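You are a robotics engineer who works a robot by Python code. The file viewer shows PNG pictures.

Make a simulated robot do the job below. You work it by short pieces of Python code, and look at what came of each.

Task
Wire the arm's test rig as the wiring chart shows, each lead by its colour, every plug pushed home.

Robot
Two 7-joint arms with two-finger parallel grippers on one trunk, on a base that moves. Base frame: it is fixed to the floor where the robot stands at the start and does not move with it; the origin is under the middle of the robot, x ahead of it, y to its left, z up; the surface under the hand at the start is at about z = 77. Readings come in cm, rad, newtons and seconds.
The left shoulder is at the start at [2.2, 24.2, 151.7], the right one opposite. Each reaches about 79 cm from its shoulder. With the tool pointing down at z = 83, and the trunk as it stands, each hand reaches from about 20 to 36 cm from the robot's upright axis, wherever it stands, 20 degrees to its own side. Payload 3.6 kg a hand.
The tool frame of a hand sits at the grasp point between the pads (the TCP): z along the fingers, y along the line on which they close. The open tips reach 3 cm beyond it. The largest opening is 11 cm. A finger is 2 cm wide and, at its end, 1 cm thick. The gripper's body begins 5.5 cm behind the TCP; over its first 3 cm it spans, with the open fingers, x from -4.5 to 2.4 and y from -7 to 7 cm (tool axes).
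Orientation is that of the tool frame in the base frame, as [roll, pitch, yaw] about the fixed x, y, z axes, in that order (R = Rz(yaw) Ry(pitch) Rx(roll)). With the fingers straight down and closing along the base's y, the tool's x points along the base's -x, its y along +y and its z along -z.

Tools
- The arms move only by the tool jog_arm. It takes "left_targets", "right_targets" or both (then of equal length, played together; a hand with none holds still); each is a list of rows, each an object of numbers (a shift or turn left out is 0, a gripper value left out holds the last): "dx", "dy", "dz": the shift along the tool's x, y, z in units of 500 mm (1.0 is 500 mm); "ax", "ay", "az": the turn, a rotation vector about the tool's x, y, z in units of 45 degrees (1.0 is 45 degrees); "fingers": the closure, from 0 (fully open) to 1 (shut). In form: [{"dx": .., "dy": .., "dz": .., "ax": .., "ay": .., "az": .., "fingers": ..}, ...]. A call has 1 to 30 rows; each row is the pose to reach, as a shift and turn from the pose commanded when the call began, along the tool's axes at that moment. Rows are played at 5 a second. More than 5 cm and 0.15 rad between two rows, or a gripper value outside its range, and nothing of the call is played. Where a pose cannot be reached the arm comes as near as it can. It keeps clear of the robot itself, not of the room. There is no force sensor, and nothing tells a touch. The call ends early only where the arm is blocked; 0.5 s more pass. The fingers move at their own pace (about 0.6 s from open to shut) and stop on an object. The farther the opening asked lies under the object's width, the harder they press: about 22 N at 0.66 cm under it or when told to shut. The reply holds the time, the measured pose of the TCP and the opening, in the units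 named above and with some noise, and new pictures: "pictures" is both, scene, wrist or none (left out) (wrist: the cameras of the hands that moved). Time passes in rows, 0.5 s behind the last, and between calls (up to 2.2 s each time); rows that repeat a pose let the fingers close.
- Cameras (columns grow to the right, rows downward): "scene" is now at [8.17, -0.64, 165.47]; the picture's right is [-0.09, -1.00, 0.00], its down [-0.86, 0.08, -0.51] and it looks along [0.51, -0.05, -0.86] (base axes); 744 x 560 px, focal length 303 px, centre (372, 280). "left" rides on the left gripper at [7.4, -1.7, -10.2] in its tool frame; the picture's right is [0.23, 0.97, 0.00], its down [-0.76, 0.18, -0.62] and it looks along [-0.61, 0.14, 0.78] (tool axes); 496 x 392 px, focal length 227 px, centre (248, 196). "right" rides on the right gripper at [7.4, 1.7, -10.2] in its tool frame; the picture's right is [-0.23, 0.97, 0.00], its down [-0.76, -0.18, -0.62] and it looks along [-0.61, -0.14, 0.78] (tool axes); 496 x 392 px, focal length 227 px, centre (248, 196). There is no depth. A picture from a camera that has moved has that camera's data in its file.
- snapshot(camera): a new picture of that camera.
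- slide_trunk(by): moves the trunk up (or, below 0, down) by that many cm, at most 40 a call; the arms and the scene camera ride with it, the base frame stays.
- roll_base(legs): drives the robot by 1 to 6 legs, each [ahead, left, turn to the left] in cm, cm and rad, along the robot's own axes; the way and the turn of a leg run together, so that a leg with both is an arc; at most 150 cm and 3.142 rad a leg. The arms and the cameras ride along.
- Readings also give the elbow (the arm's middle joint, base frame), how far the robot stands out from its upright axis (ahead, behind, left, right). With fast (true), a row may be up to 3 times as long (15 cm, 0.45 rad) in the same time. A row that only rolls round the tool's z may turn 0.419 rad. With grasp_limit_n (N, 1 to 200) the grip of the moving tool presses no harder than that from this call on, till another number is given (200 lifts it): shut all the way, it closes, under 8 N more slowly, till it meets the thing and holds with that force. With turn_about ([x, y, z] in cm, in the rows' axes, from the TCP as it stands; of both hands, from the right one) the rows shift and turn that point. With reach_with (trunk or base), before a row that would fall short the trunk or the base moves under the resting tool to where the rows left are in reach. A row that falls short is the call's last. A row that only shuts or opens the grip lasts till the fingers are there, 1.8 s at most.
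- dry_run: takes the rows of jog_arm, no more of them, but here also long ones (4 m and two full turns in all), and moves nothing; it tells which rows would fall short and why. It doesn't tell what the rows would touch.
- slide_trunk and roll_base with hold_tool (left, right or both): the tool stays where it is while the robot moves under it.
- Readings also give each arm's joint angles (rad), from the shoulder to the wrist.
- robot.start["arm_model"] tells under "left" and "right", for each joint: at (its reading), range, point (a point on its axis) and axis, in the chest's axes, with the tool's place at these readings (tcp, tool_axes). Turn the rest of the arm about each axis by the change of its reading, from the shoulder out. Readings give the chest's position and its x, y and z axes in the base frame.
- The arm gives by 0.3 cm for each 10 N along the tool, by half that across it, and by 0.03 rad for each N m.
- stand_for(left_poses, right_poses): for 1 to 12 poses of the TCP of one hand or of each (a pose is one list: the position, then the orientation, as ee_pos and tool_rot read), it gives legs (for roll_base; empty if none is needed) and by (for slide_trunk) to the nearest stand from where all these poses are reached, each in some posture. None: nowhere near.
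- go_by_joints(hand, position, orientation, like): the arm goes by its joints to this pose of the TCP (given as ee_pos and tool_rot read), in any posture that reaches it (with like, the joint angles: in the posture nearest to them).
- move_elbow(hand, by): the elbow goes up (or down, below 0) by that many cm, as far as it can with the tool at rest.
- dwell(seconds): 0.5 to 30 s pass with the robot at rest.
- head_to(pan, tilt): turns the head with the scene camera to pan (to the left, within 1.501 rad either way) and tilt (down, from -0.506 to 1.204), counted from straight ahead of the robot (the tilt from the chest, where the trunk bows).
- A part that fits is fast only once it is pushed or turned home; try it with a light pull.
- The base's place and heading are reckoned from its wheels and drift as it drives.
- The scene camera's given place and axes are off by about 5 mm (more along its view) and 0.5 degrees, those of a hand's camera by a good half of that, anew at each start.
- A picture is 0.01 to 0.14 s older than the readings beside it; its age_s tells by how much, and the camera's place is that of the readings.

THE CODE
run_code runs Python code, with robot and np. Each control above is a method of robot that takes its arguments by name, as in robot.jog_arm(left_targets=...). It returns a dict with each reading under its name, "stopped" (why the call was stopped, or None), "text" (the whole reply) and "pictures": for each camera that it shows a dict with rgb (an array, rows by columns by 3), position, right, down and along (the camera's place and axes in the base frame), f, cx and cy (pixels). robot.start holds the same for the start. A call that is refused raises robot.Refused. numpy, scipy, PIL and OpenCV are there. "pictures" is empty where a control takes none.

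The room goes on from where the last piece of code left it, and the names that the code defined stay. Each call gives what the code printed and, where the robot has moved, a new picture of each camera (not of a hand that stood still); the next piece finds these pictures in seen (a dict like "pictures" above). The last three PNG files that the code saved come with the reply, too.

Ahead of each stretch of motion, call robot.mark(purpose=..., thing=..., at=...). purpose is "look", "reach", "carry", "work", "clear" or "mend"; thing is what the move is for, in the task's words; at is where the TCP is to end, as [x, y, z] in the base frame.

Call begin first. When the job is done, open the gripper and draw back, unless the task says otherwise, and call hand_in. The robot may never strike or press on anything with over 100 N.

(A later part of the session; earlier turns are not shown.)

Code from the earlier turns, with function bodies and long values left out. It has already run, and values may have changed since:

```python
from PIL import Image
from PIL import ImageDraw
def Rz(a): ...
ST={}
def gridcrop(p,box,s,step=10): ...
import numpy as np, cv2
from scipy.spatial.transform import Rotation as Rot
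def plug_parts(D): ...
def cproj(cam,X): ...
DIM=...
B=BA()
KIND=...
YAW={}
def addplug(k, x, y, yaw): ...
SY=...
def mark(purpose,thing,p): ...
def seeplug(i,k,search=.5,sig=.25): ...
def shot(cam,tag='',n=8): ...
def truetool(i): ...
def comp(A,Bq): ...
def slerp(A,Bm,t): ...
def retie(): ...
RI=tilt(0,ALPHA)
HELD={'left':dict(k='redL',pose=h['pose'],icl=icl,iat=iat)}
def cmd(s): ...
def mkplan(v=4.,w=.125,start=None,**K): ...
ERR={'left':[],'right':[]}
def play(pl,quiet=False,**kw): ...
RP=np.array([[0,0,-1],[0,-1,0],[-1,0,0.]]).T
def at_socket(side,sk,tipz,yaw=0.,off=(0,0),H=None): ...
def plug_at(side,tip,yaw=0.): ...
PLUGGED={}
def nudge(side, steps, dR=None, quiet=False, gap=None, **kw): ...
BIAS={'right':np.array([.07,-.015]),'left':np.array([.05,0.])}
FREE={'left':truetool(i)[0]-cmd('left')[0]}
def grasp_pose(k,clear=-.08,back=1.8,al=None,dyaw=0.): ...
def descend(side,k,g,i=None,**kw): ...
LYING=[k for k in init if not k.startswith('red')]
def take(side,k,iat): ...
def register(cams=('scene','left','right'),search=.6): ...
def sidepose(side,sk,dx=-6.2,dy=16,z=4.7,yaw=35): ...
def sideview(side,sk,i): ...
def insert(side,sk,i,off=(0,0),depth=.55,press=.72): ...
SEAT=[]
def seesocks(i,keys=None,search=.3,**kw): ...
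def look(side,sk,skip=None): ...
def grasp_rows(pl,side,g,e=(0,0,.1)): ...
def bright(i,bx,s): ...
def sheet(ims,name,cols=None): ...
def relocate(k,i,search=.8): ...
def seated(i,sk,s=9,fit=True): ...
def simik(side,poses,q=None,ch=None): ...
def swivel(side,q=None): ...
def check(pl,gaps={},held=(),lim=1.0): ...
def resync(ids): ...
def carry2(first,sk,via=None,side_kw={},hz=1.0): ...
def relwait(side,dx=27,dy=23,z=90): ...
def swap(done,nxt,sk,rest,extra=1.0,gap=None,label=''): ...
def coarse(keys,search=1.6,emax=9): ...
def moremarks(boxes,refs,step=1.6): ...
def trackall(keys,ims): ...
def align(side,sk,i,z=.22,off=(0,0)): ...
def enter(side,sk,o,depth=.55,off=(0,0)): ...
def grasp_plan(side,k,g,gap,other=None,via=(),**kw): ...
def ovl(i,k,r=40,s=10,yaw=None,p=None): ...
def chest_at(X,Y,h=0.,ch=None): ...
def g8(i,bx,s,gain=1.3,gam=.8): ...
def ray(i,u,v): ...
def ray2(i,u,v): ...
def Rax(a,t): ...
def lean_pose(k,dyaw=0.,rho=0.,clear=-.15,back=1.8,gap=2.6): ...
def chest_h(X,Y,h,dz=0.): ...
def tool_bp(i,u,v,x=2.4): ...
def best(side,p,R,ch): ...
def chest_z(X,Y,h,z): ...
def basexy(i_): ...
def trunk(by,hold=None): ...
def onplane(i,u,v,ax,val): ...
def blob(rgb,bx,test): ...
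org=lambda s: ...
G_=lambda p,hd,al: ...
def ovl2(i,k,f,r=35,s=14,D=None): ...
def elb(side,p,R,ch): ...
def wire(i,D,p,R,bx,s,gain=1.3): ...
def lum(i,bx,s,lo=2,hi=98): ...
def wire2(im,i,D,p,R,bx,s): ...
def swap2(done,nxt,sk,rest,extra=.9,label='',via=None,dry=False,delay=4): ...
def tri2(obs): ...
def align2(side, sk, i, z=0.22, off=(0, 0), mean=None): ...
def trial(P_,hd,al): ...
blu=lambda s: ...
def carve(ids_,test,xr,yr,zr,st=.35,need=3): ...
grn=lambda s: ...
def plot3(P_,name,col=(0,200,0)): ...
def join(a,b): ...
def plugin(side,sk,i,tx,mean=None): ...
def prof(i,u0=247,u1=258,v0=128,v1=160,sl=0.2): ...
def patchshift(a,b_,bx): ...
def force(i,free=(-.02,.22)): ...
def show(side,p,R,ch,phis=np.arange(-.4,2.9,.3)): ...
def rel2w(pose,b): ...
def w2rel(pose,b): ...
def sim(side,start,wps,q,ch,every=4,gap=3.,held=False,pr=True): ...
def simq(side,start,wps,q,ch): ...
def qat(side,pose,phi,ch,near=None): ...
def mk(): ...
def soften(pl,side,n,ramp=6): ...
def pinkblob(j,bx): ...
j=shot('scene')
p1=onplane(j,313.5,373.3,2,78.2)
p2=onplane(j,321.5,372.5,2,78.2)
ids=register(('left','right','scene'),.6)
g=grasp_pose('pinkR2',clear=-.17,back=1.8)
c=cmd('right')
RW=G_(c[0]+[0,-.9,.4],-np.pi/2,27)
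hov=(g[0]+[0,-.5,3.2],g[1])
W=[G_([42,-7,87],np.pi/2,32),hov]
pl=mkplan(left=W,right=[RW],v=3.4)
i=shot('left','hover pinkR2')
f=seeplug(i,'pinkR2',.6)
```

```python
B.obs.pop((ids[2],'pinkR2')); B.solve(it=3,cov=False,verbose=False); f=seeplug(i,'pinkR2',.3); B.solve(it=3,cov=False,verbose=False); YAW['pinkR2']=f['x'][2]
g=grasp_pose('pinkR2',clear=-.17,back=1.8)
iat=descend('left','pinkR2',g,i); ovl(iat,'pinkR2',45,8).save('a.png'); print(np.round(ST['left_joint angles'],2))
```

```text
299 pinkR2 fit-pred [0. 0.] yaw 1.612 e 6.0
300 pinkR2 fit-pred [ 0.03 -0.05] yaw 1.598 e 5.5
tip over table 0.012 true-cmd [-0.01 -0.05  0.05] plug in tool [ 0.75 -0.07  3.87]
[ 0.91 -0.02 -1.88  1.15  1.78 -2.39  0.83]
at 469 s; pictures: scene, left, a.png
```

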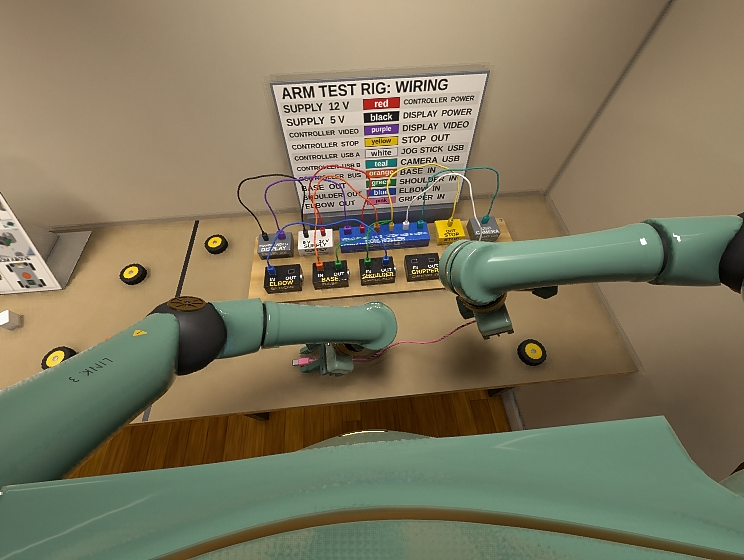

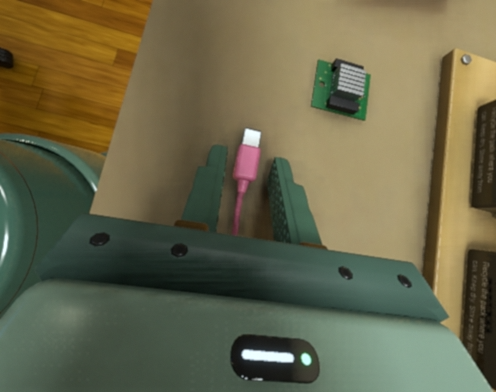

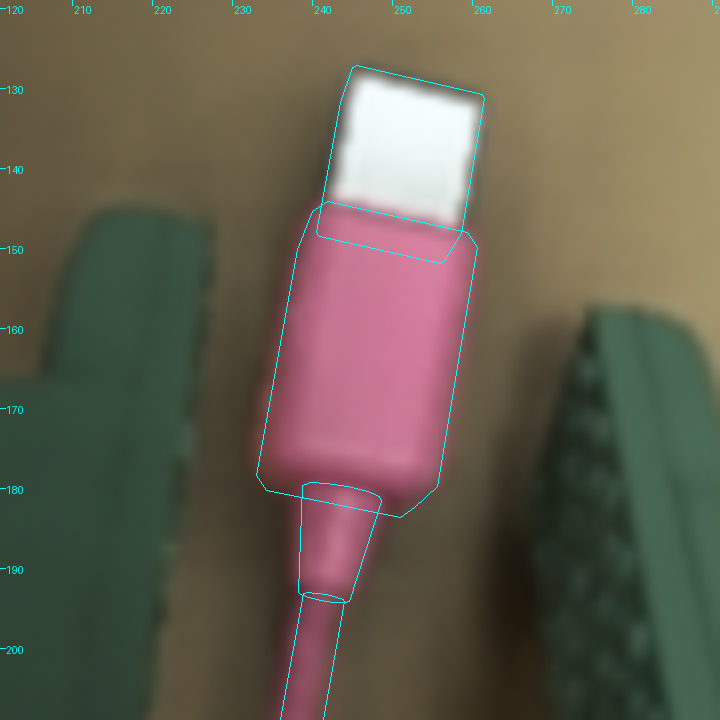

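```python
im=take('left','pinkR2',iat); im.save('a.png'); print(ST['left_finger_gap'],HELD['left']['pose'][0].round(2),HELD['left']['pose'][1].round(3))
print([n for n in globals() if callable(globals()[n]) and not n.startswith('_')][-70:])
```

```text
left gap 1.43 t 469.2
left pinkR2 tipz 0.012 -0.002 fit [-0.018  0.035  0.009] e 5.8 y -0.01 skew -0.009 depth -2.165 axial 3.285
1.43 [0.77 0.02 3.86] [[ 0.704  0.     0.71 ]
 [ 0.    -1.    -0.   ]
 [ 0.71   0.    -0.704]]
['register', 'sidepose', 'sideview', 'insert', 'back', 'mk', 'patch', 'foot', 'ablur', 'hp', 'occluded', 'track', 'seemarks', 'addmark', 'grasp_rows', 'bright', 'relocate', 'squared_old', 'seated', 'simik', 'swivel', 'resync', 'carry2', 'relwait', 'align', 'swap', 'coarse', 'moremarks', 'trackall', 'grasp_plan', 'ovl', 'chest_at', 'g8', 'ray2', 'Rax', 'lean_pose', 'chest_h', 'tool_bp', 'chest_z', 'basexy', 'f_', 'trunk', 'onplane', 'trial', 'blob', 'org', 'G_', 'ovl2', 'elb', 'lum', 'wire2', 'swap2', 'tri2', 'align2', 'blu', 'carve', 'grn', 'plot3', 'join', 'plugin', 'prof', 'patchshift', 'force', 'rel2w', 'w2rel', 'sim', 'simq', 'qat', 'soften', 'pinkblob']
at 469 s; pictures: scene, left, a.png
```

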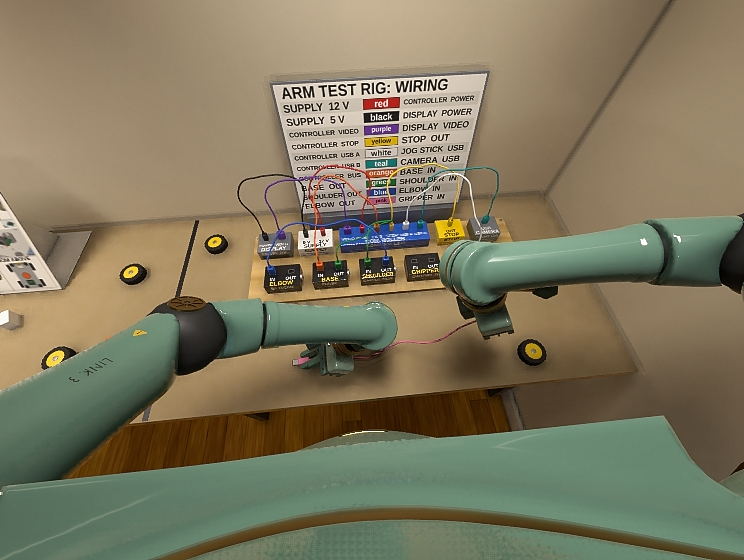

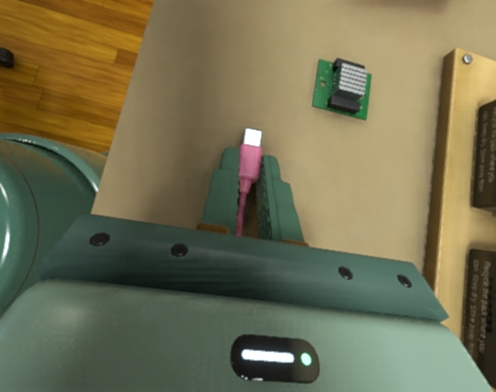

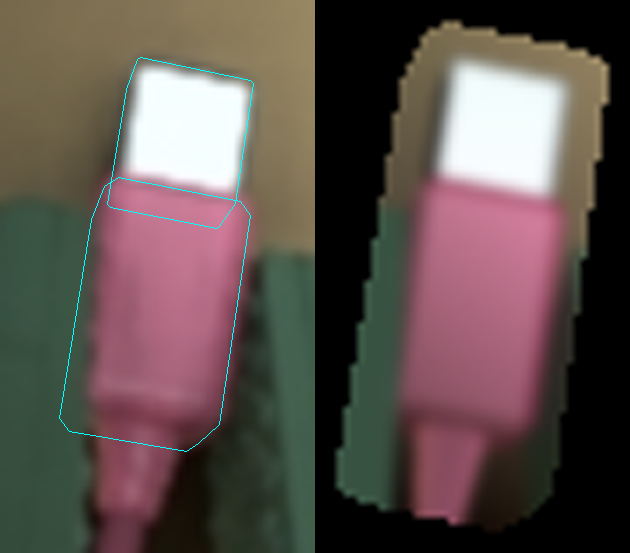

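```python
for k in (241,242,243): 
    s=B.im[k]['name']; print(k,s,truetool(k)[0].round(1),truetool(k)[1].round(2).tolist())
def isposes(v): return isinstance(v,list) and len(v)>=2 and all(isinstance(p,tuple) and len(p)==2 and np.shape(p[0])==(3,) and np.shape(p[1])==(3,3) for p in v)
for n,v in list(globals().items()):
    if isposes(v) and n not in('APP','CAR','LAY','L1','W'): print(n,[(p.round(1).tolist(),R[:,2].round(2).tolist()) for p,R in v][:8])
    if isinstance(v,dict) and set(v)<= {'left','right'} and v and all(isposes(x) for x in v.values()): print('D',n,{s:[(p.round(1).tolist(),R[:,2].round(2).tolist()) for p,R in x] for s,x in v.items()})
import linecache
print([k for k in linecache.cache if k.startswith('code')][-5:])
```

```text
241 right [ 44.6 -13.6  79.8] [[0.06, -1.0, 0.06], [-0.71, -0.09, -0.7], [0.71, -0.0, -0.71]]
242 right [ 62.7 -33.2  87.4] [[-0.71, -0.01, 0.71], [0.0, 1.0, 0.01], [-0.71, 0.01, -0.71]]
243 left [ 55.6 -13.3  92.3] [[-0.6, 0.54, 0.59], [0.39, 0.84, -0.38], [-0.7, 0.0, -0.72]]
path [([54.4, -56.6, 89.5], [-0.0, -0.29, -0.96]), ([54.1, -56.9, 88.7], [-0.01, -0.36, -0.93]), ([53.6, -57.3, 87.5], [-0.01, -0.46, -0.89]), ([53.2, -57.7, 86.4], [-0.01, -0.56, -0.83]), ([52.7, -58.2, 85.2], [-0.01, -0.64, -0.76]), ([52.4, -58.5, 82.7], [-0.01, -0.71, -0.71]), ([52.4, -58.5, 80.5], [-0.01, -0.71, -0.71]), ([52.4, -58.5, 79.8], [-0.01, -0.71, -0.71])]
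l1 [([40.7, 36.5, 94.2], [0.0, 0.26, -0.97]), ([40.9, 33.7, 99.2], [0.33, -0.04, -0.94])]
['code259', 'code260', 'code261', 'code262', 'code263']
at 469 s; pictures: none, as the robot has not moved
```

```python
from scipy.interpolate import PchipInterpolator as PC
def boot(s,pose): 
    p,R=comp(pose,HELD[s]['pose']); return p-3.2*R[:,0]
def atboot(s,b_,R): return b_-(boot(s,(np.zeros(3),R))),R
cL,cR=cmd('left'),cmd('right'); hovR=at_socket('right','G_IN',1.0,off=BIAS['right']); sideL=plug_at('left',*sidepose('left','G_IN',dy=18,z=6.))
bL0,bR0,bR1,bL1=boot('left',cL),boot('right',cR),boot('right',hovR),boot('left',sideL); print(bL0.round(1),bR0.round(1),bL1.round(1),bR1.round(1))
U=[0,.1,.25,.45,.62,.78,.9,1]
BL=PC(U,[bL0,bL0+[0,0,2.2],[44.5,-15,86],[46.5,-15,91],[49.5,-16,93.5],[53.5,-18,94.2],[57,-20.5,93.3],bL1])
BR=PC(U,[bR0,bR0+[0,.1,0],[44.8,-49,89],[47,-46.5,91.3],[51,-43.8,92.5],[57.5,-41.6,91.3],[63.4,-40.6,89.2],bR1])
TL=PC(U,[0,0,.12,.42,.68,.88,.97,1]); TR_=PC(U,[0,.04,.22,.5,.76,.95,1,1])
n=28; us=(np.arange(1,n+1)/n); us=us+0.0
PL=[atboot('left',BL(u),slerp(cL[1],sideL[1],float(TL(u)))) for u in us]; PR=[atboot('right',BR(u),slerp(cR[1],hovR[1],float(TR_(u)))) for u in us]
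pl={'left':dict(c=cL,poses=PL,gaps=[None]*n),'right':dict(c=cR,poses=PR,gaps=[None]*n)}
for k in range(1,n,2):
    aL=comp(PL[k],HELD['left']['pose'])[1][:,0]; aR=comp(PR[k],HELD['right']['pose'])[1][:,0]
    print(k,'span',np.linalg.norm(BL(us[k])-BR(us[k])).round(1),aL.round(2),aR.round(2),[round(Rot.from_matrix(P[k][1]@P[k-1][1].T).magnitude(),3) for P in(PL,PR)],[round(np.linalg.norm(P[k][0]-P[k-1][0]),1) for P in(PL,PR)])
print(check(pl,held=('left','right'),lim=1.5))
```

```text
[ 44.  -15.   77.6] [ 44.3 -49.6  90.4] [ 58.6 -22.5  92.3] [ 64.9 -40.5  87.3]
1 span 36.4 [-0.04  1.   -0.  ] [-0.02 -0.94 -0.33] [0.0, 0.031] [np.float64(0.8), np.float64(0.1)]
3 span 35.5 [-0.05  1.   -0.03] [-0.07 -0.92 -0.38] [0.025, 0.063] [np.float64(1.4), np.float64(0.3)]
5 span 34.5 [-0.1   0.99 -0.12] [-0.15 -0.87 -0.47] [0.066, 0.096] [np.float64(1.6), np.float64(0.5)]
7 span 33.8 [-0.14  0.96 -0.24] [-0.2  -0.8  -0.57] [0.074, 0.09] [np.float64(1.1), np.float64(0.3)]
9 span 32.9 [-0.19  0.9  -0.4 ] [-0.24 -0.71 -0.66] [0.1, 0.096] [np.float64(0.9), np.float64(0.7)]
11 span 31.8 [-0.21  0.8  -0.56] [-0.26 -0.6  -0.75] [0.103, 0.1] [np.float64(0.7), np.float64(0.8)]
13 span 30.6 [-0.22  0.69 -0.69] [-0.26 -0.48 -0.84] [0.099, 0.107] [np.float64(0.7), np.float64(0.8)]
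15 span 29.0 [-0.2   0.55 -0.81] [-0.22 -0.35 -0.91] [0.098, 0.108] [np.float64(0.7), np.float64(1.1)]
17 span 27.3 [-0.17  0.41 -0.89] [-0.17 -0.23 -0.96] [0.087, 0.094] [np.float64(0.7), np.float64(1.2)]
19 span 25.6 [-0.13  0.28 -0.95] [-0.1  -0.12 -0.99] [0.082, 0.09] [np.float64(0.9), np.float64(1.6)]
21 span 24.0 [-0.08  0.16 -0.98] [-0.04 -0.05 -1.  ] [0.063, 0.052] [np.float64(1.1), np.float64(1.7)]
23 span 22.3 [-0.04  0.08 -1.  ] [-0.01 -0.01 -1.  ] [0.05, 0.033] [np.float64(1.4), np.float64(2.2)]
25 span 21.0 [-0.01  0.03 -1.  ] [ 0.  0. -1.] [0.026, 0.001] [np.float64(1.1), np.float64(1.0)]
27 span 19.7 [ 0. -0. -1.] [ 0.  0. -1.] [0.012, 0.0] [np.float64(0.9), np.float64(0.7)]
  left clear {('fing', 'table'): (0.53, 0), ('plug', 'table'): (0.5, 0)} span 0.1-2.1
  right clear {('plug', 'boxG'): (0.97, 27)} span 0.1-2.1
  hands apart 7.8
28 rows: every row is in reach
   left elbow end [ 34.  13. 108.] Y range -4.0 17.0 zmin 108.0 margin 0.33 phi 1.1
   right elbow end [ 35. -64. 109.] Y range -73.0 -64.0 zmin 109.0 margin 0.22 phi 1.28
True
at 469 s; pictures: scene
```

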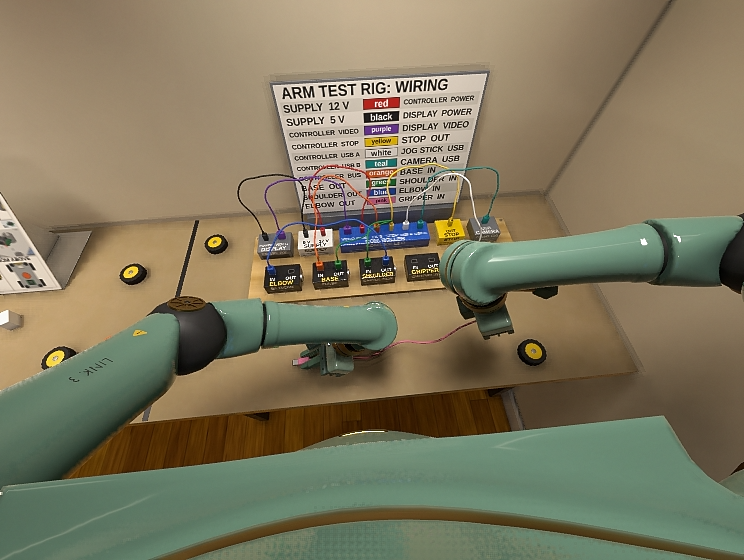

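```python
mark('carry','pink lead to GRIPPER IN',hovR[0]); play(pl)
side,sk='right','G_IN'
i,o,R=look(side,sk,skip=()); j=sideview(side,sk,i)
```

```text
left at [ 56.85 -21.4   92.28] err [-0.   -0.14 -0.13] [ 0.004  0.005 -0.003] gap 1.43 q [ 0.72  0.55 -1.28  1.9   0.57 -1.13  1.09] elb [ 34.  13. 108.] t 475.3
right at [ 62.81 -40.4   87.35] err [0.1  0.09 0.11] [-0.     0.001  0.005] gap 1.38 q [ 0.78  0.58 -1.39  1.66  0.38 -1.27  1.75] elb [ 35. -64. 109.] t 475.3
302 tip-socket [0.166 0.101 1.076] axis [-0.001 -0.   ] yaw 0.005 n 1 17 res [0.05 0.1 ] cmd-true [-0.1   -0.097 -0.086]
side n 13 px per cm in X [6.  3.4] now [0.167 0.101 1.075]
at 475 s; pictures: scene, right, left, a.png
```

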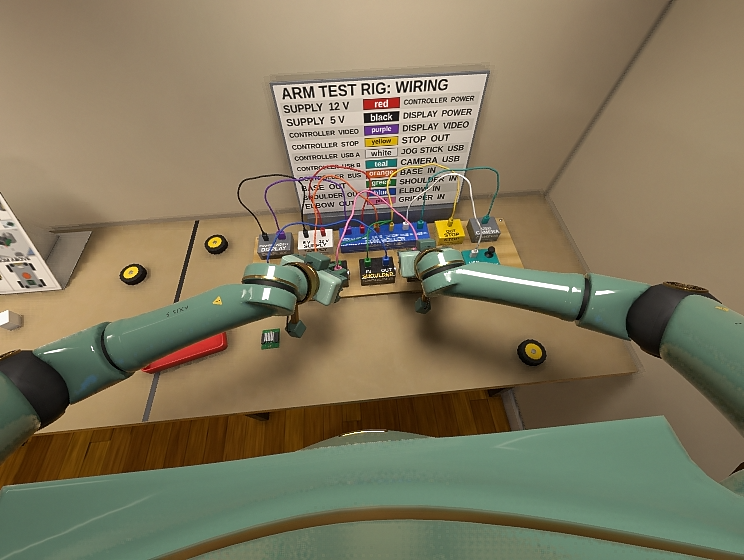

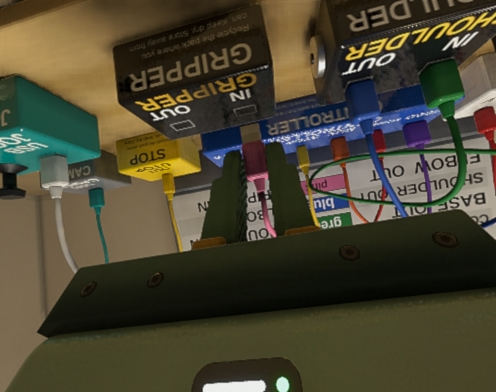

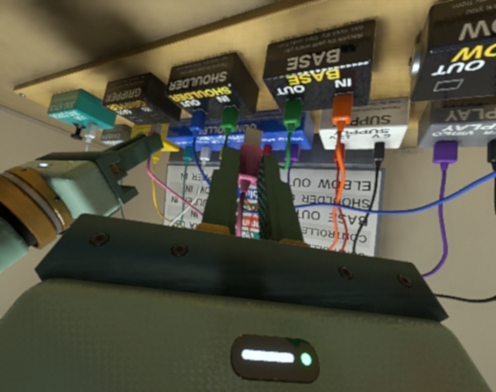

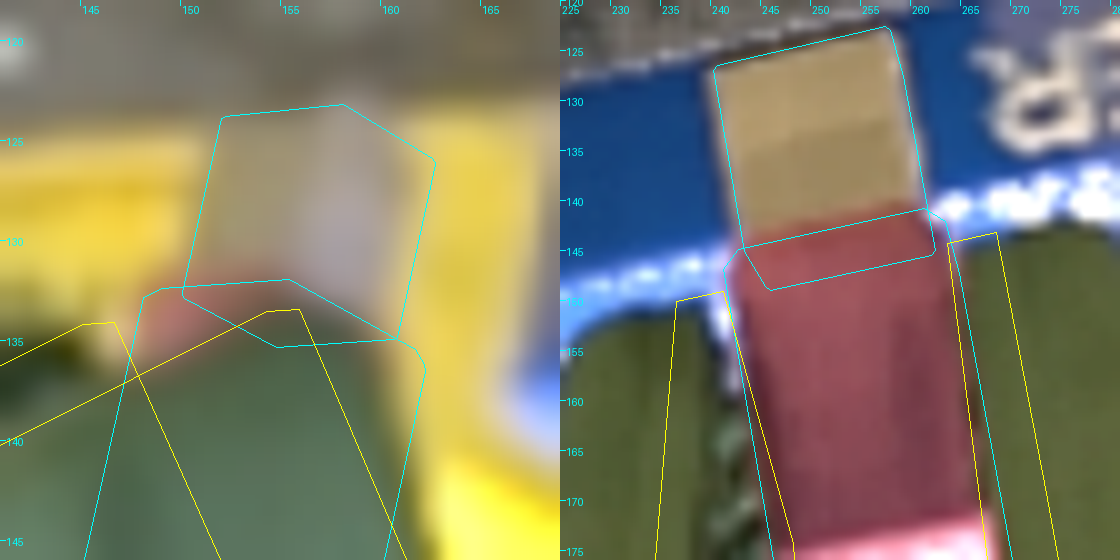

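```python
mark('work','pink lead to GRIPPER IN',at_socket(side,sk,-1.25)[0])
i,o,ok=plugin(side,sk,i,.11)
print(FREE[side])
```

```text
304 tip-socket [-0.083 -0.08   0.318] axis [-0.001  0.001] yaw 0.005 n 1 14 res [0.05 0.13] cmd-true [ 0.104 -0.001 -0.185]
305 tip-socket [ 0.064 -0.128  0.238] axis [-0.001 -0.   ] yaw 0.004 n 1 14 res [0.06 0.12] cmd-true [ 0.081  0.091 -0.164]
not centred
[-0.038  0.15   0.053]
at 477 s; pictures: scene, right
```

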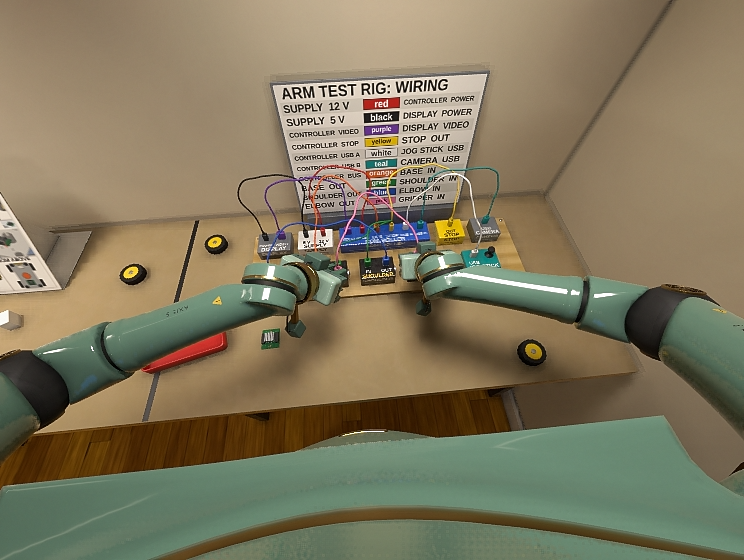

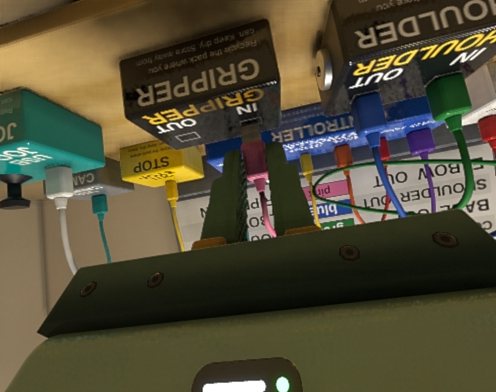

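```python
d=np.array([.03,.1,-.05]); nudge(side,[d,d],quiet=True); i,o,R=look(side,sk)
if np.abs(o[:2]-[.11,0]).max()<.1:
    i,o,ok=insert(side,sk,i,off=np.array([.11,0])-BIAS[side]+(o[:2]-[.11,0])*.35); print(FREE[side])
```

```text
306 tip-socket [0.129 0.069 0.203] axis [-0.001 -0.   ] yaw 0.004 n 1 16 res [0.04 0.08] cmd-true [ 0.047 -0.009 -0.178]
307 tip-socket [ 0.105  0.024 -0.465] axis [-0.001  0.   ] yaw 0.004 n 1 14 res [0.06 0.23] cmd-true [ 0.139 -0.007 -0.264]
308 tip-socket [ 0.114  0.035 -1.195] axis [ 0.01  -0.002] yaw 0.003 n 1 12 res [0.04 0.09] cmd-true [ 0.299 -0.023 -0.928]
309 tip-socket [ 0.121  0.03  -1.198] axis [-0.    -0.001] yaw 0.004 n 1 9 res [0.03 0.28] cmd-true [-0.02  -0.016 -0.057]
HOME
[-0.047  0.009  0.178]
at 480 s; pictures: scene, right, a.png
```

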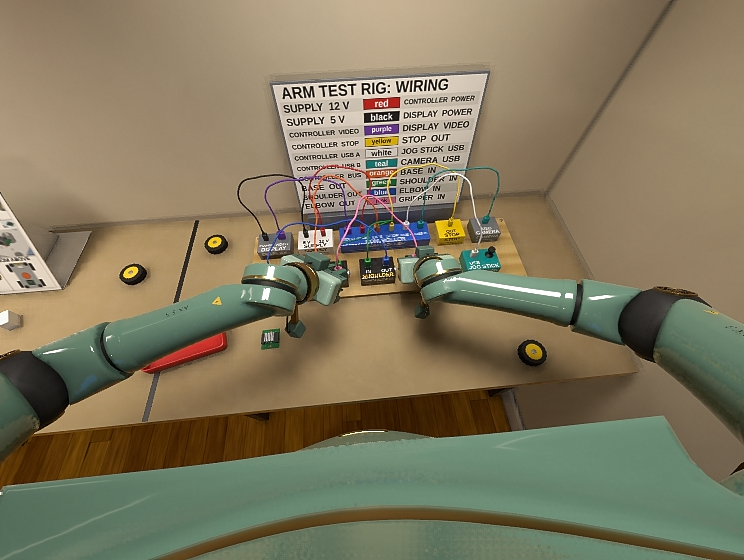

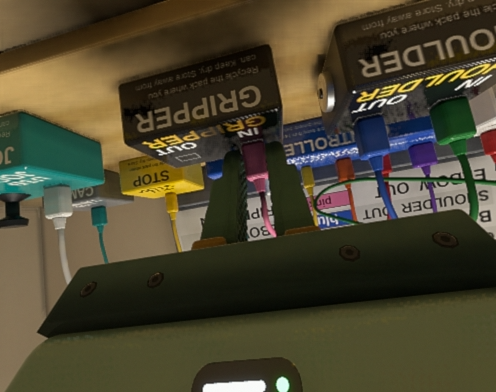

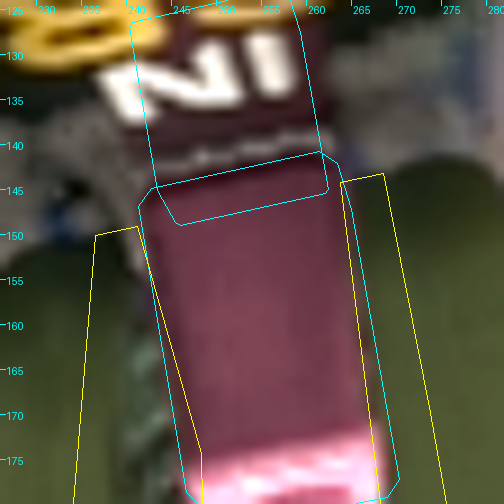

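```python
nudge(side,[[-.015,0,.05],[-.03,0,.1]],quiet=True); i,o,R=look(side,sk)
print(force(i,(.03,-.125)),patchshift(309,i,(236,128,260,141)),patchshift(309,i,(246,166,268,182)),patchshift(306,i,(246,166,268,182)))
```

```text
310 tip-socket [ 0.109  0.032 -1.191] axis [-0.001 -0.   ] yaw 0.004 n 1 9 res [0.06 0.32] cmd-true [-0.042 -0.017  0.035]
[-0.9  6.8] (array([-0.02, -0.11]), 0.996) (array([-0.01,  0.01]), 1.0) (array([0.08, 0.07]), 0.97)
at 481 s; pictures: scene
```

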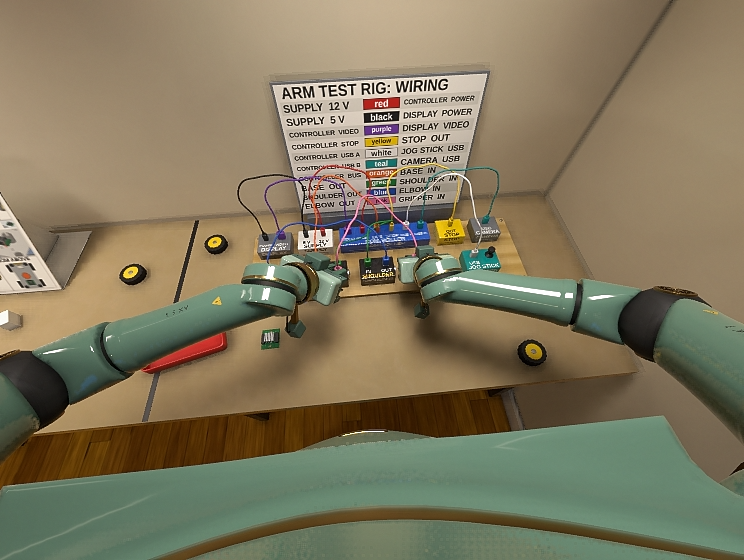

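```python
rest=(np.array([54.1,-30.1,92.5]),Rz(.58)@RI)
i=swap2('right','left','E_OUT',rest,label='pink lead to ELBOW OUT')
side,sk='left','E_OUT'
j=sideview(side,sk,i); seated(j,'E_IN').save('b.png')
```

```text
left clear {('plug', 'boxE'): (0.86, 11)} span 0.1-2.1
  right clear {('fing', 'boxG'): (0.85, 0), ('fing', 'plugG_IN'): (0.45, 0)} span 0.1-2.1
  hands apart 10.6
12 rows: every row is in reach
   left elbow end [ 32.  12. 105.] Y range 12.0 14.0 zmin 105.0 margin 0.61 phi 0.99
   right elbow end [ 36. -65. 111.] Y range -68.0 -64.0 zmin 108.0 margin 0.49 phi 1.3
gap 2.29
left at [ 62.82 -10.3   87.16] err [-0.1   0.15 -0.14] [ 0.005 -0.003 -0.003] gap 1.43 q [ 0.58  0.52 -1.1   1.66  0.32 -1.28  1.54] elb [ 32.  12. 105.] t 484.2
right at [ 53.97 -30.02  92.79] err [-0.13  0.08  0.29] [-0.001 -0.003 -0.004] gap 2.29 q [ 0.88  0.62 -1.54  2.01  0.47 -1.17  1.4 ] elb [ 36. -65. 111.] t 484.2
311 tip-socket [0.099 0.219 0.762] axis [0.003 0.005] yaw -0.003 n 1 9 res [0.1 0.2] cmd-true [ 0.052 -0.197  0.149]
side n 7 px per cm in X [-5.5  3.2] now [0.099 0.219 0.762]
at 484 s; pictures: scene, right, left, a.png, b.png
```

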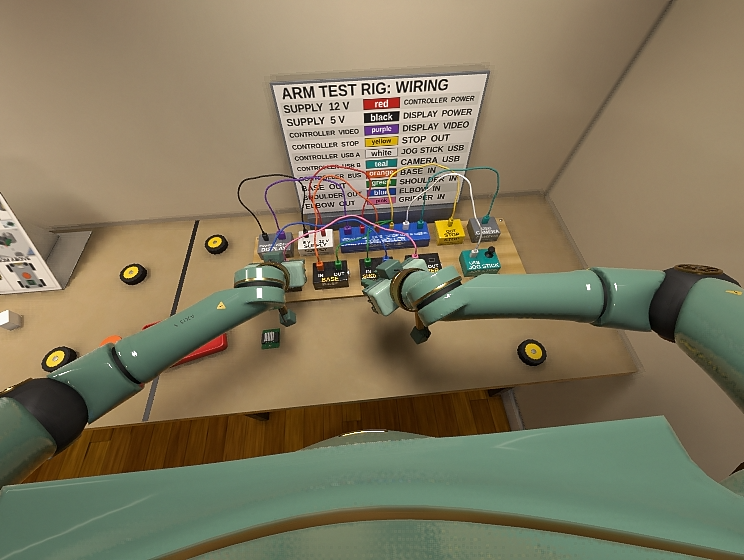

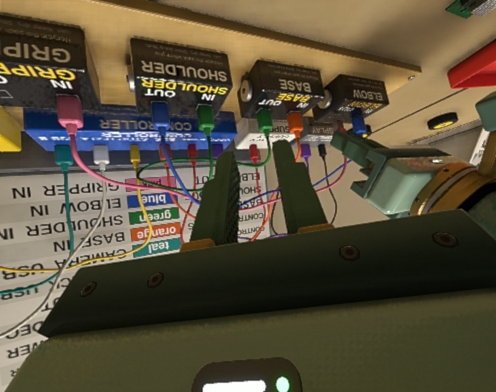

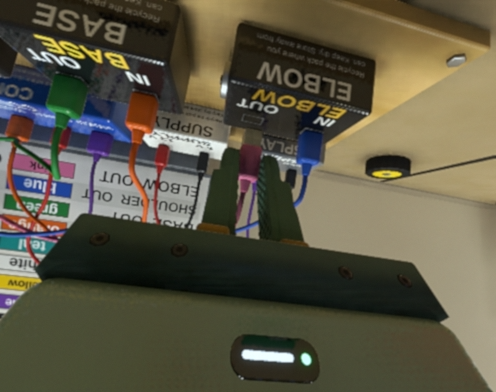

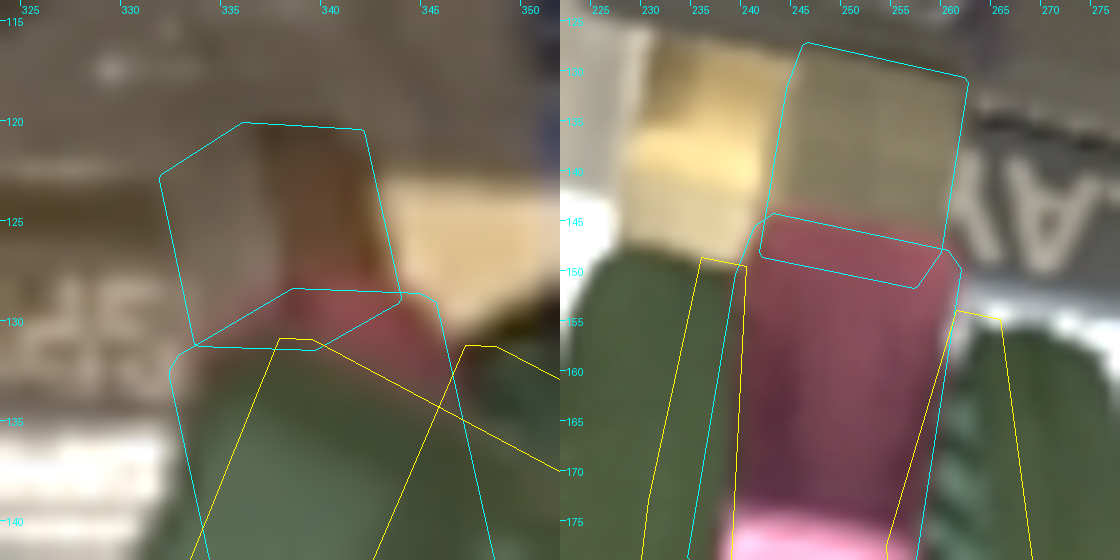

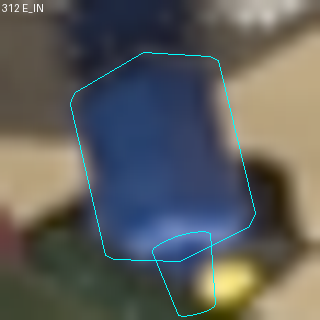

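```python
mark('work','pink lead to ELBOW OUT',at_socket(side,sk,-1.22)[0])
i,o,ok=plugin(side,sk,i,.08,mean=(0.02,-.08))
print(FREE[side])
```

```text
313 tip-socket [0.081 0.062 0.255] axis [0.004 0.005] yaw -0.005 n 0 6 res [0.08 0.1 ] cmd-true [ 0.033 -0.193  0.115]
314 tip-socket [ 0.029 -0.025 -0.378] axis [0.006 0.009] yaw -0.002 n 0 5 res [0.1  0.21] cmd-true [ 0.164 -0.119 -0.053]
315 tip-socket [ 0.091 -0.021 -1.216] axis [0.009 0.006] yaw -0.0 n 0 5 res [0.14 0.2 ] cmd-true [ 0.188 -0.137 -0.631]
316 tip-socket [ 0.095 -0.014 -1.211] axis [-0.003  0.003] yaw -0.003 n 0 5 res [0.09 0.28] cmd-true [-0.048 -0.163  0.225]
HOME
[-0.033  0.193 -0.115]
at 488 s; pictures: scene, left, a.png
```

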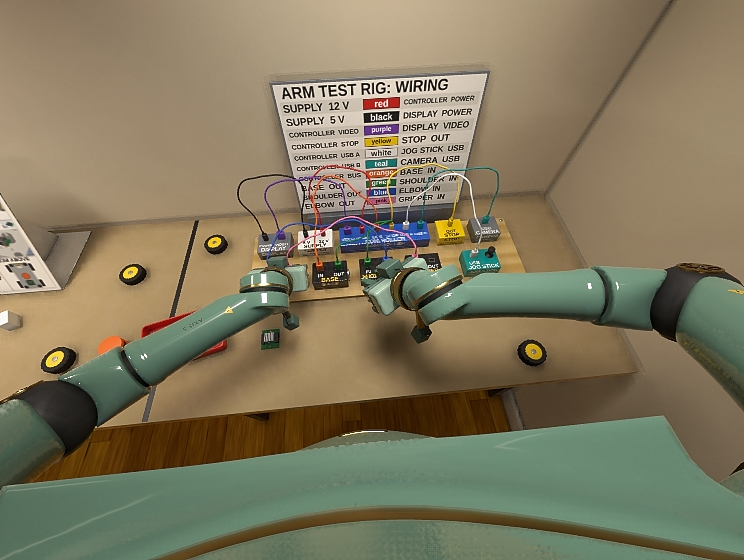

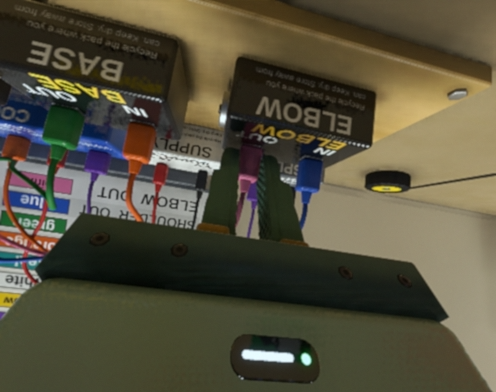

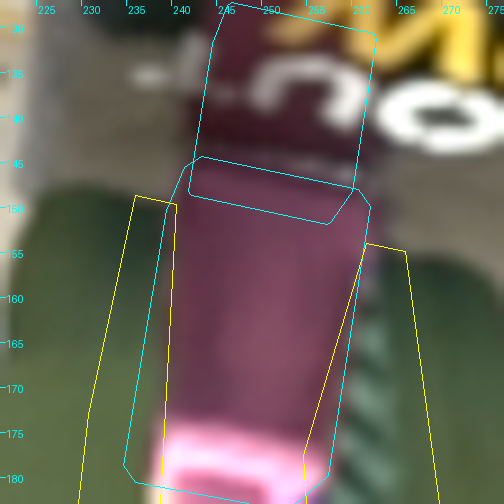

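```python
nudge(side,[[-.01,0,.055],[-.02,0,.11]],quiet=True); i,o,R=look(side,sk)
print(force(i,(.0,.17)),patchshift(316,i,(246,131,270,145)),patchshift(315,i,(246,131,270,145)),patchshift(316,i,(238,168,260,184)),patchshift(313,i,(238,168,260,184)))
```

```text
317 tip-socket [ 0.078 -0.016 -1.159] axis [-0.006  0.006] yaw -0.0 n 0 5 res [0.07 0.23] cmd-true [-0.07  -0.142  0.275]
[-1.7  4.1] (array([ 0.12, -0.83]), 0.991) (array([ 0.04, -1.53]), 0.973) (array([0.  , 0.01]), 1.0) (array([0.01, 0.13]), 0.997)
at 489 s; pictures: scene
```

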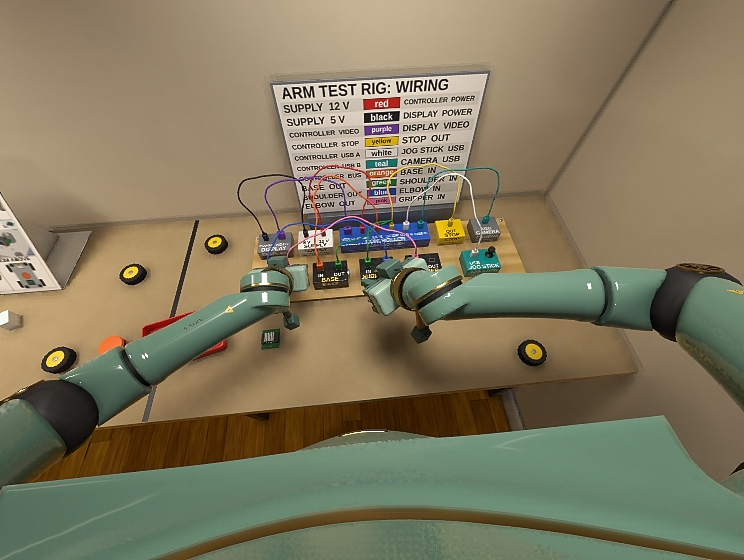

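```python
PLUGGED.pop('E_OUT',None); SEAT.pop()
tags={}
for k,m in enumerate(B.im):
    if m.get('tag') in SY and m['name']!='scene': tags.setdefault((m['tag'],m['name']),[]).append(k)
def labbox(k,sk_):
    c=B.cam(k); P=np.array([B[sk_]+[dx,dy,0] for dx in(-.75,-2.6) for dy in(-.75,.75)]); uv=cproj(c,P); lo=np.floor(uv.min(0)).astype(int); hi=np.ceil(uv.max(0)).astype(int)
    ppc=(cproj(c,B[sk_]+[-1.5,0,.05])-cproj(c,B[sk_]+[-1.5,0,-.05]))*10
    return (lo[0],lo[1],hi[0],hi[1]-1),ppc
for (t,s),ks in tags.items():
    ref=ks[-1]; bx,ppc=labbox(ref,t); out=[]
    for k in ks[-5:-1]:
        try:
            sh,cc=patchshift(ref,k,bx); out.append((k,round(float(sh@ppc/(ppc@ppc)),3),cc))
        except Exception as e: out.append((k,None))
    print(t,s,ref,[o_ for o_ in out if o_[1] is not None and o_[2]>.9],'z',[round(truetool(k)[0][2]-truetool(ref)[0][2],3) for k in ks[-4:-1]])
```

```text
C_POW right 29 [(27, 0.019, 0.96), (28, 0.033, 0.944)] z [np.float64(0.505), np.float64(-0.026), np.float64(-0.036)]
S_12 left 36 [(35, 0.028, 0.977)] z [np.float64(1.143), np.float64(0.526), np.float64(-0.026)]
S_5 right 51 [(50, 0.024, 0.949)] z [np.float64(2.194), np.float64(0.539), np.float64(-0.024)]
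D_POW left 55 [(54, 0.027, 0.981)] z [np.float64(1.84), np.float64(0.555), np.float64(-0.03)]
C_VID right 68 [(67, 0.007, 0.988)] z [np.float64(1.948), np.float64(0.632), np.float64(-0.012)]
D_VID left 72 [(71, 0.044, 0.989)] z [np.float64(1.613), np.float64(0.54), np.float64(-0.035)]
STOP right 90 [(89, 0.018, 0.967)] z [np.float64(1.539), np.float64(0.985), np.float64(-0.021)]
C_STOP left 99 [(98, 0.023, 0.953)] z [np.float64(1.511), np.float64(0.951), np.float64(-0.024)]
CAM right 119 [(118, 0.04, 0.957)] z [np.float64(1.174), np.float64(0.603), np.float64(-0.043)]
C_UB left 125 [(124, 0.014, 0.968)] z [np.float64(1.03), np.float64(0.638), np.float64(-0.018)]
C_UA left 147 [(146, 0.039, 0.962)] z [np.float64(0.996), np.float64(0.556), np.float64(-0.045)]
JOG right 154 [(152, -0.615, 0.938), (153, 0.033, 0.946)] z [np.float64(1.028), np.float64(0.604), np.float64(-0.038)]
C_BUS right 191 [(190, 0.026, 0.924)] z [np.float64(1.518), np.float64(0.693), np.float64(-0.017)]
B_IN left 198 [(197, 0.026, 0.99)] z [np.float64(1.415), np.float64(0.75), np.float64(-0.028)]
B_OUT left 213 [(212, 0.019, 0.974)] z [np.float64(1.493), np.float64(0.737), np.float64(-0.02)]
H_IN right 221 [(220, 0.038, 0.973)] z [np.float64(1.625), np.float64(0.899), np.float64(-0.039)]
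H_OUT right 247 [(246, 0.019, 0.965)] z [np.float64(1.477), np.float64(0.868), np.float64(0.001)]
E_IN left 276 [(274, 0.02, 0.991), (275, 0.007, 0.998)] z [np.float64(0.67), np.float64(-0.034), np.float64(0.004)]
G_IN right 310 [(308, 0.037, 0.974), (309, 0.007, 0.996)] z [np.float64(0.724), np.float64(-0.03), np.float64(-0.01)]
E_OUT left 317 [(315, 0.098, 0.957), (316, 0.054, 0.991)] z [np.float64(0.757), np.float64(-0.09), np.float64(-0.059)]
at 489 s; pictures: none, as the robot has not moved
```

```python
def seat2(i,sk_,col=None,S=560,up=1.6,rr=2.3):
    c=B.cam(i); D=DIM[KIND[col or PLUGGED[sk_]]]; p=B[sk_].copy()
    u,v=cproj(c,p+[0,0,up]).astype(int); pxcm=c['f']/((p-c['p'])@c['R'][:,2]); r=int(rr*pxcm); s=S/(2*r); bx=(u-r,v-r,u+r,v+r)
    im=np.array(gridcrop(np.clip(255*(c['rgb']/255.)**.6,0,255).astype(np.uint8),bx,s,10))
    for V,_ in plug_parts(D)[1:3]: cv2.polylines(im,[cv2.convexHull(np.round((cproj(c,V@RP.T+p)-bx[:2])*s-.5).astype(np.int32))],True,(0,255,255),1)
    I=Image.fromarray(im); ImageDraw.Draw(I).text((2,S-14),f'{i} {sk_} {pxcm:.1f}px/cm',fill=(255,255,255)); return I
jr=shot('right','chk'); seesocks(jr); B.solve(it=2,cov=False,verbose=False)
sheet([seat2(317,'E_IN'),seat2(317,'B_IN'),seat2(317,'B_OUT'),seat2(310,'H_OUT'),seat2(310,'H_IN'),seat2(jr,'G_IN')],'a.png',3)
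```

```text
at 489 s; pictures: a.png
```

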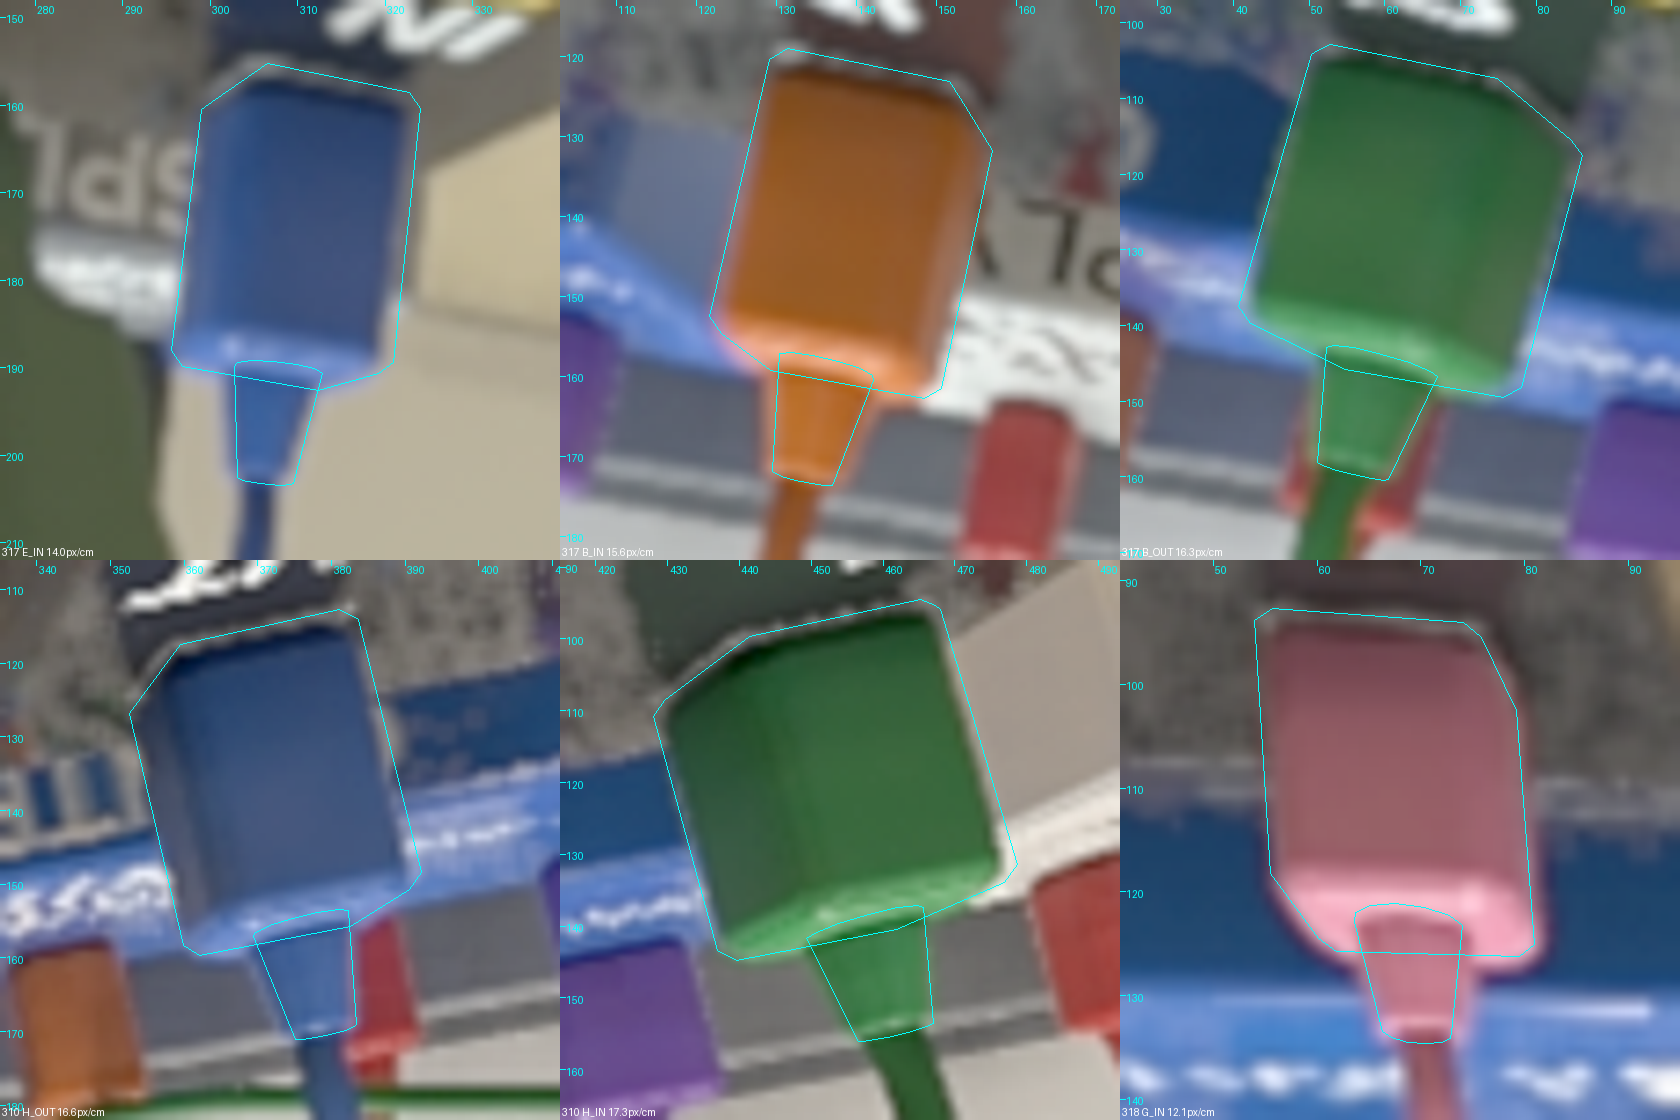

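```python
E=np.array(ERR['left']); print(len(E))
for n in range(len(E)-48,len(E)): print(n,(-E[n,:3]).round(2),(-E[n,3:]).round(3))
H_=HELD['left']['pose']
z0=truetool(274)[0]
for k in list(range(248,277)):
    if B.im[k]['name']!='left': continue
    p,R=truetool(k)
    try: sp=patchshift(251,k,(238,168,260,184))[0]
    except Exception: sp=None
    print(k,(p-z0).round(3),'pitch',round(float((R@H_[1])[0,0]),3),'roll',round(float((R@H_[1])[1,0]),3),'slip',sp)
```

```text
137
89 [0.01 0.02 0.07] [-0.001 -0.002  0.   ]
90 [0.04 0.01 0.07] [-0.004  0.003 -0.004]
91 [-0.13  0.08  0.22] [-0.     0.003 -0.004]
92 [-0.09 -0.24 -0.21] [-0.001  0.003  0.004]
93 [-0.07 -0.18 -0.34] [-0.005  0.002  0.002]
94 [0.05 0.01 0.13] [-0.001 -0.001 -0.001]
95 [-0.07  0.07 -0.07] [-0.002  0.     0.001]
96 [-0.25 -0.14  0.23] [-0.006 -0.005  0.002]
97 [-0.13 -0.15  0.02] [-0.002  0.001 -0.001]
98 [-0.12 -0.04  0.05] [-0.003 -0.003 -0.004]
99 [0.03 0.14 0.37] [-0.001 -0.    -0.002]
100 [-0.09  0.06  0.26] [-0.003 -0.001 -0.002]
101 [-0.01  0.06  0.06] [-0.002 -0.002 -0.002]
102 [ 0.19 -0.04 -0.41] [-0.001  0.01  -0.001]
103 [-0.2   0.04  0.35] [ 0.    -0.002  0.   ]
104 [-0.16 -0.05  0.37] [-0.001 -0.006 -0.001]
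105 [-0.05 -0.05  0.06] [-0.001  0.    -0.001]
106 [-0.02 -0.13  0.17] [-0.002 -0.    -0.002]
107 [ 0.01 -0.03 -0.1 ] [-0.     0.004  0.001]
108 [ 0.11 -0.03 -0.24] [-0.002  0.007  0.   ]
109 [ 0.23 -0.07 -0.18] [-0.002  0.006 -0.   ]
110 [ 0.22 -0.   -0.41] [-0.003  0.009 -0.001]
111 [ 0.35  0.03 -0.75] [-0.003  0.018 -0.002]
112 [-0.18  0.05  0.2 ] [-0.004  0.005 -0.002]
113 [-0.19  0.05  0.33] [-0.004  0.005 -0.003]
114 [-0.16  0.01  0.43] [-0.003  0.004 -0.001]
115 [-0.21 -0.04  0.57] [-0.003 -0.001 -0.   ]
116 [-0.22 -0.04  0.6 ] [-0.003 -0.002 -0.002]
117 [-0.23 -0.13  0.63] [-0.003 -0.001 -0.001]
118 [-0.25 -0.03  0.35] [-0.003  0.004 -0.002]
119 [0.02 0.02 0.31] [-0.002 -0.    -0.   ]
120 [ 0.02 -0.03  0.25] [ 0.001 -0.    -0.001]
121 [-0.02 -0.13  0.29] [-0.001 -0.001 -0.002]
122 [0.05 0.01 0.02] [-0.005  0.004 -0.003]
123 [ 0.15 -0.11 -0.37] [-0.004  0.011 -0.002]
124 [-0.12 -0.08  0.37] [-0.003  0.002 -0.003]
125 [-0.15 -0.08  0.42] [-0.003  0.002 -0.003]
126 [-0.03  0.1   0.14] [-0.002  0.002 -0.002]
127 [-0.02  0.13 -0.08] [-0.002 -0.004 -0.001]
128 [ 0.15 -0.01  0.13] [-0.002 -0.001  0.   ]
129 [-0.01  0.08 -0.04] [-0.007 -0.001  0.002]
130 [0.   0.14 0.13] [-0.004 -0.005  0.003]
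131 [ 0.1  -0.15  0.14] [-0.005  0.003  0.003]
132 [ 0.   -0.17  0.13] [-0.005  0.004  0.004]
133 [ 0.18 -0.1  -0.06] [-0.009  0.006  0.002]
134 [ 0.16 -0.15 -0.66] [-0.006  0.009  0.   ]
135 [-0.07 -0.19  0.25] [-0.003 -0.003  0.002]
136 [-0.11 -0.12  0.26] [-0.006 -0.006  0.   ]
248 [ 0.113 -0.046  1.87 ] pitch -0.004 roll 0.001 slip [0.08 0.01]
250 [0.148 0.141 1.495] pitch -0.005 roll 0.003 slip [ 0.03 -0.05]
251 [0.04  0.017 0.947] pitch -0.006 roll 0.002 slip [0. 0.]
252 [-0.048  0.017  0.039] pitch 0.006 roll 0.001 slip [-0.02  0.02]
253 [-0.014  0.046  0.107] pitch -0.006 roll -0.0 slip [-0.03 -0.03]
255 [0.009 0.074 0.234] pitch -0.01 roll 0.001 slip [-0.   -0.03]
256 [0.06  0.098 1.822] pitch -0.004 roll 0.001 slip [0.05 0.09]
257 [0.029 0.1   1.407] pitch -0.005 roll 0.002 slip [ 0.04 -0.01]
258 [0.013 0.036 0.644] pitch -0.0 roll 0.0 slip [ 0.   -0.02]
259 [-0.021  0.02   0.459] pitch 0.003 roll 0.002 slip [-0.03 -0.02]
260 [-0.047  0.028  0.058] pitch 0.002 roll 0.001 slip [-0.02 -0.01]
261 [-0.029  0.014  0.026] pitch 0.005 roll 0.003 slip [-0.04 -0.  ]
262 [-0.041  0.    -0.003] pitch 0.014 roll 0.003 slip [-0.1   0.29]
263 [ 0.033 -0.006  0.019] pitch 0.001 roll 0.004 slip [-0.08  0.37]
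264 [ 0.019 -0.003  0.028] pitch 0.001 roll 0.003 slip [-0.11  0.34]
265 [0.022 0.005 0.04 ] pitch -0.0 roll 0.003 slip [-0.12  0.36]
266 [0.053 0.01  0.056] pitch -0.005 roll 0.003 slip [-0.09  0.33]
267 [0.046 0.015 0.136] pitch -0.006 roll 0.003 slip [-0.11  0.35]
268 [0.057 0.019 0.216] pitch -0.005 roll 0.003 slip [-0.12  0.34]
269 [0.057 0.013 0.737] pitch -0.001 roll 0.003 slip [-0.05  0.36]
270 [-0.143  0.001  1.201] pitch -0.004 roll 0.002 slip [-0.1   0.28]
271 [-0.058  0.065  1.547] pitch -0.005 roll -0.0 slip [-0.09  0.33]
272 [0.1   0.065 1.461] pitch -0.005 roll 0.002 slip [-0.1  0.3]
273 [-0.001 -0.004  0.704] pitch -0.0 roll 0.005 slip [-0.1  0.3]
274 [0. 0. 0.] pitch 0.007 roll 0.004 slip [-0.1   0.33]
275 [-0.019  0.009  0.037] pitch -0.002 roll 0.003 slip [-0.09  0.28]
276 [0.    0.003 0.034] pitch -0.002 roll 0.003 slip [-0.09  0.28]
at 489 s; pictures: none, as the robot has not moved
```

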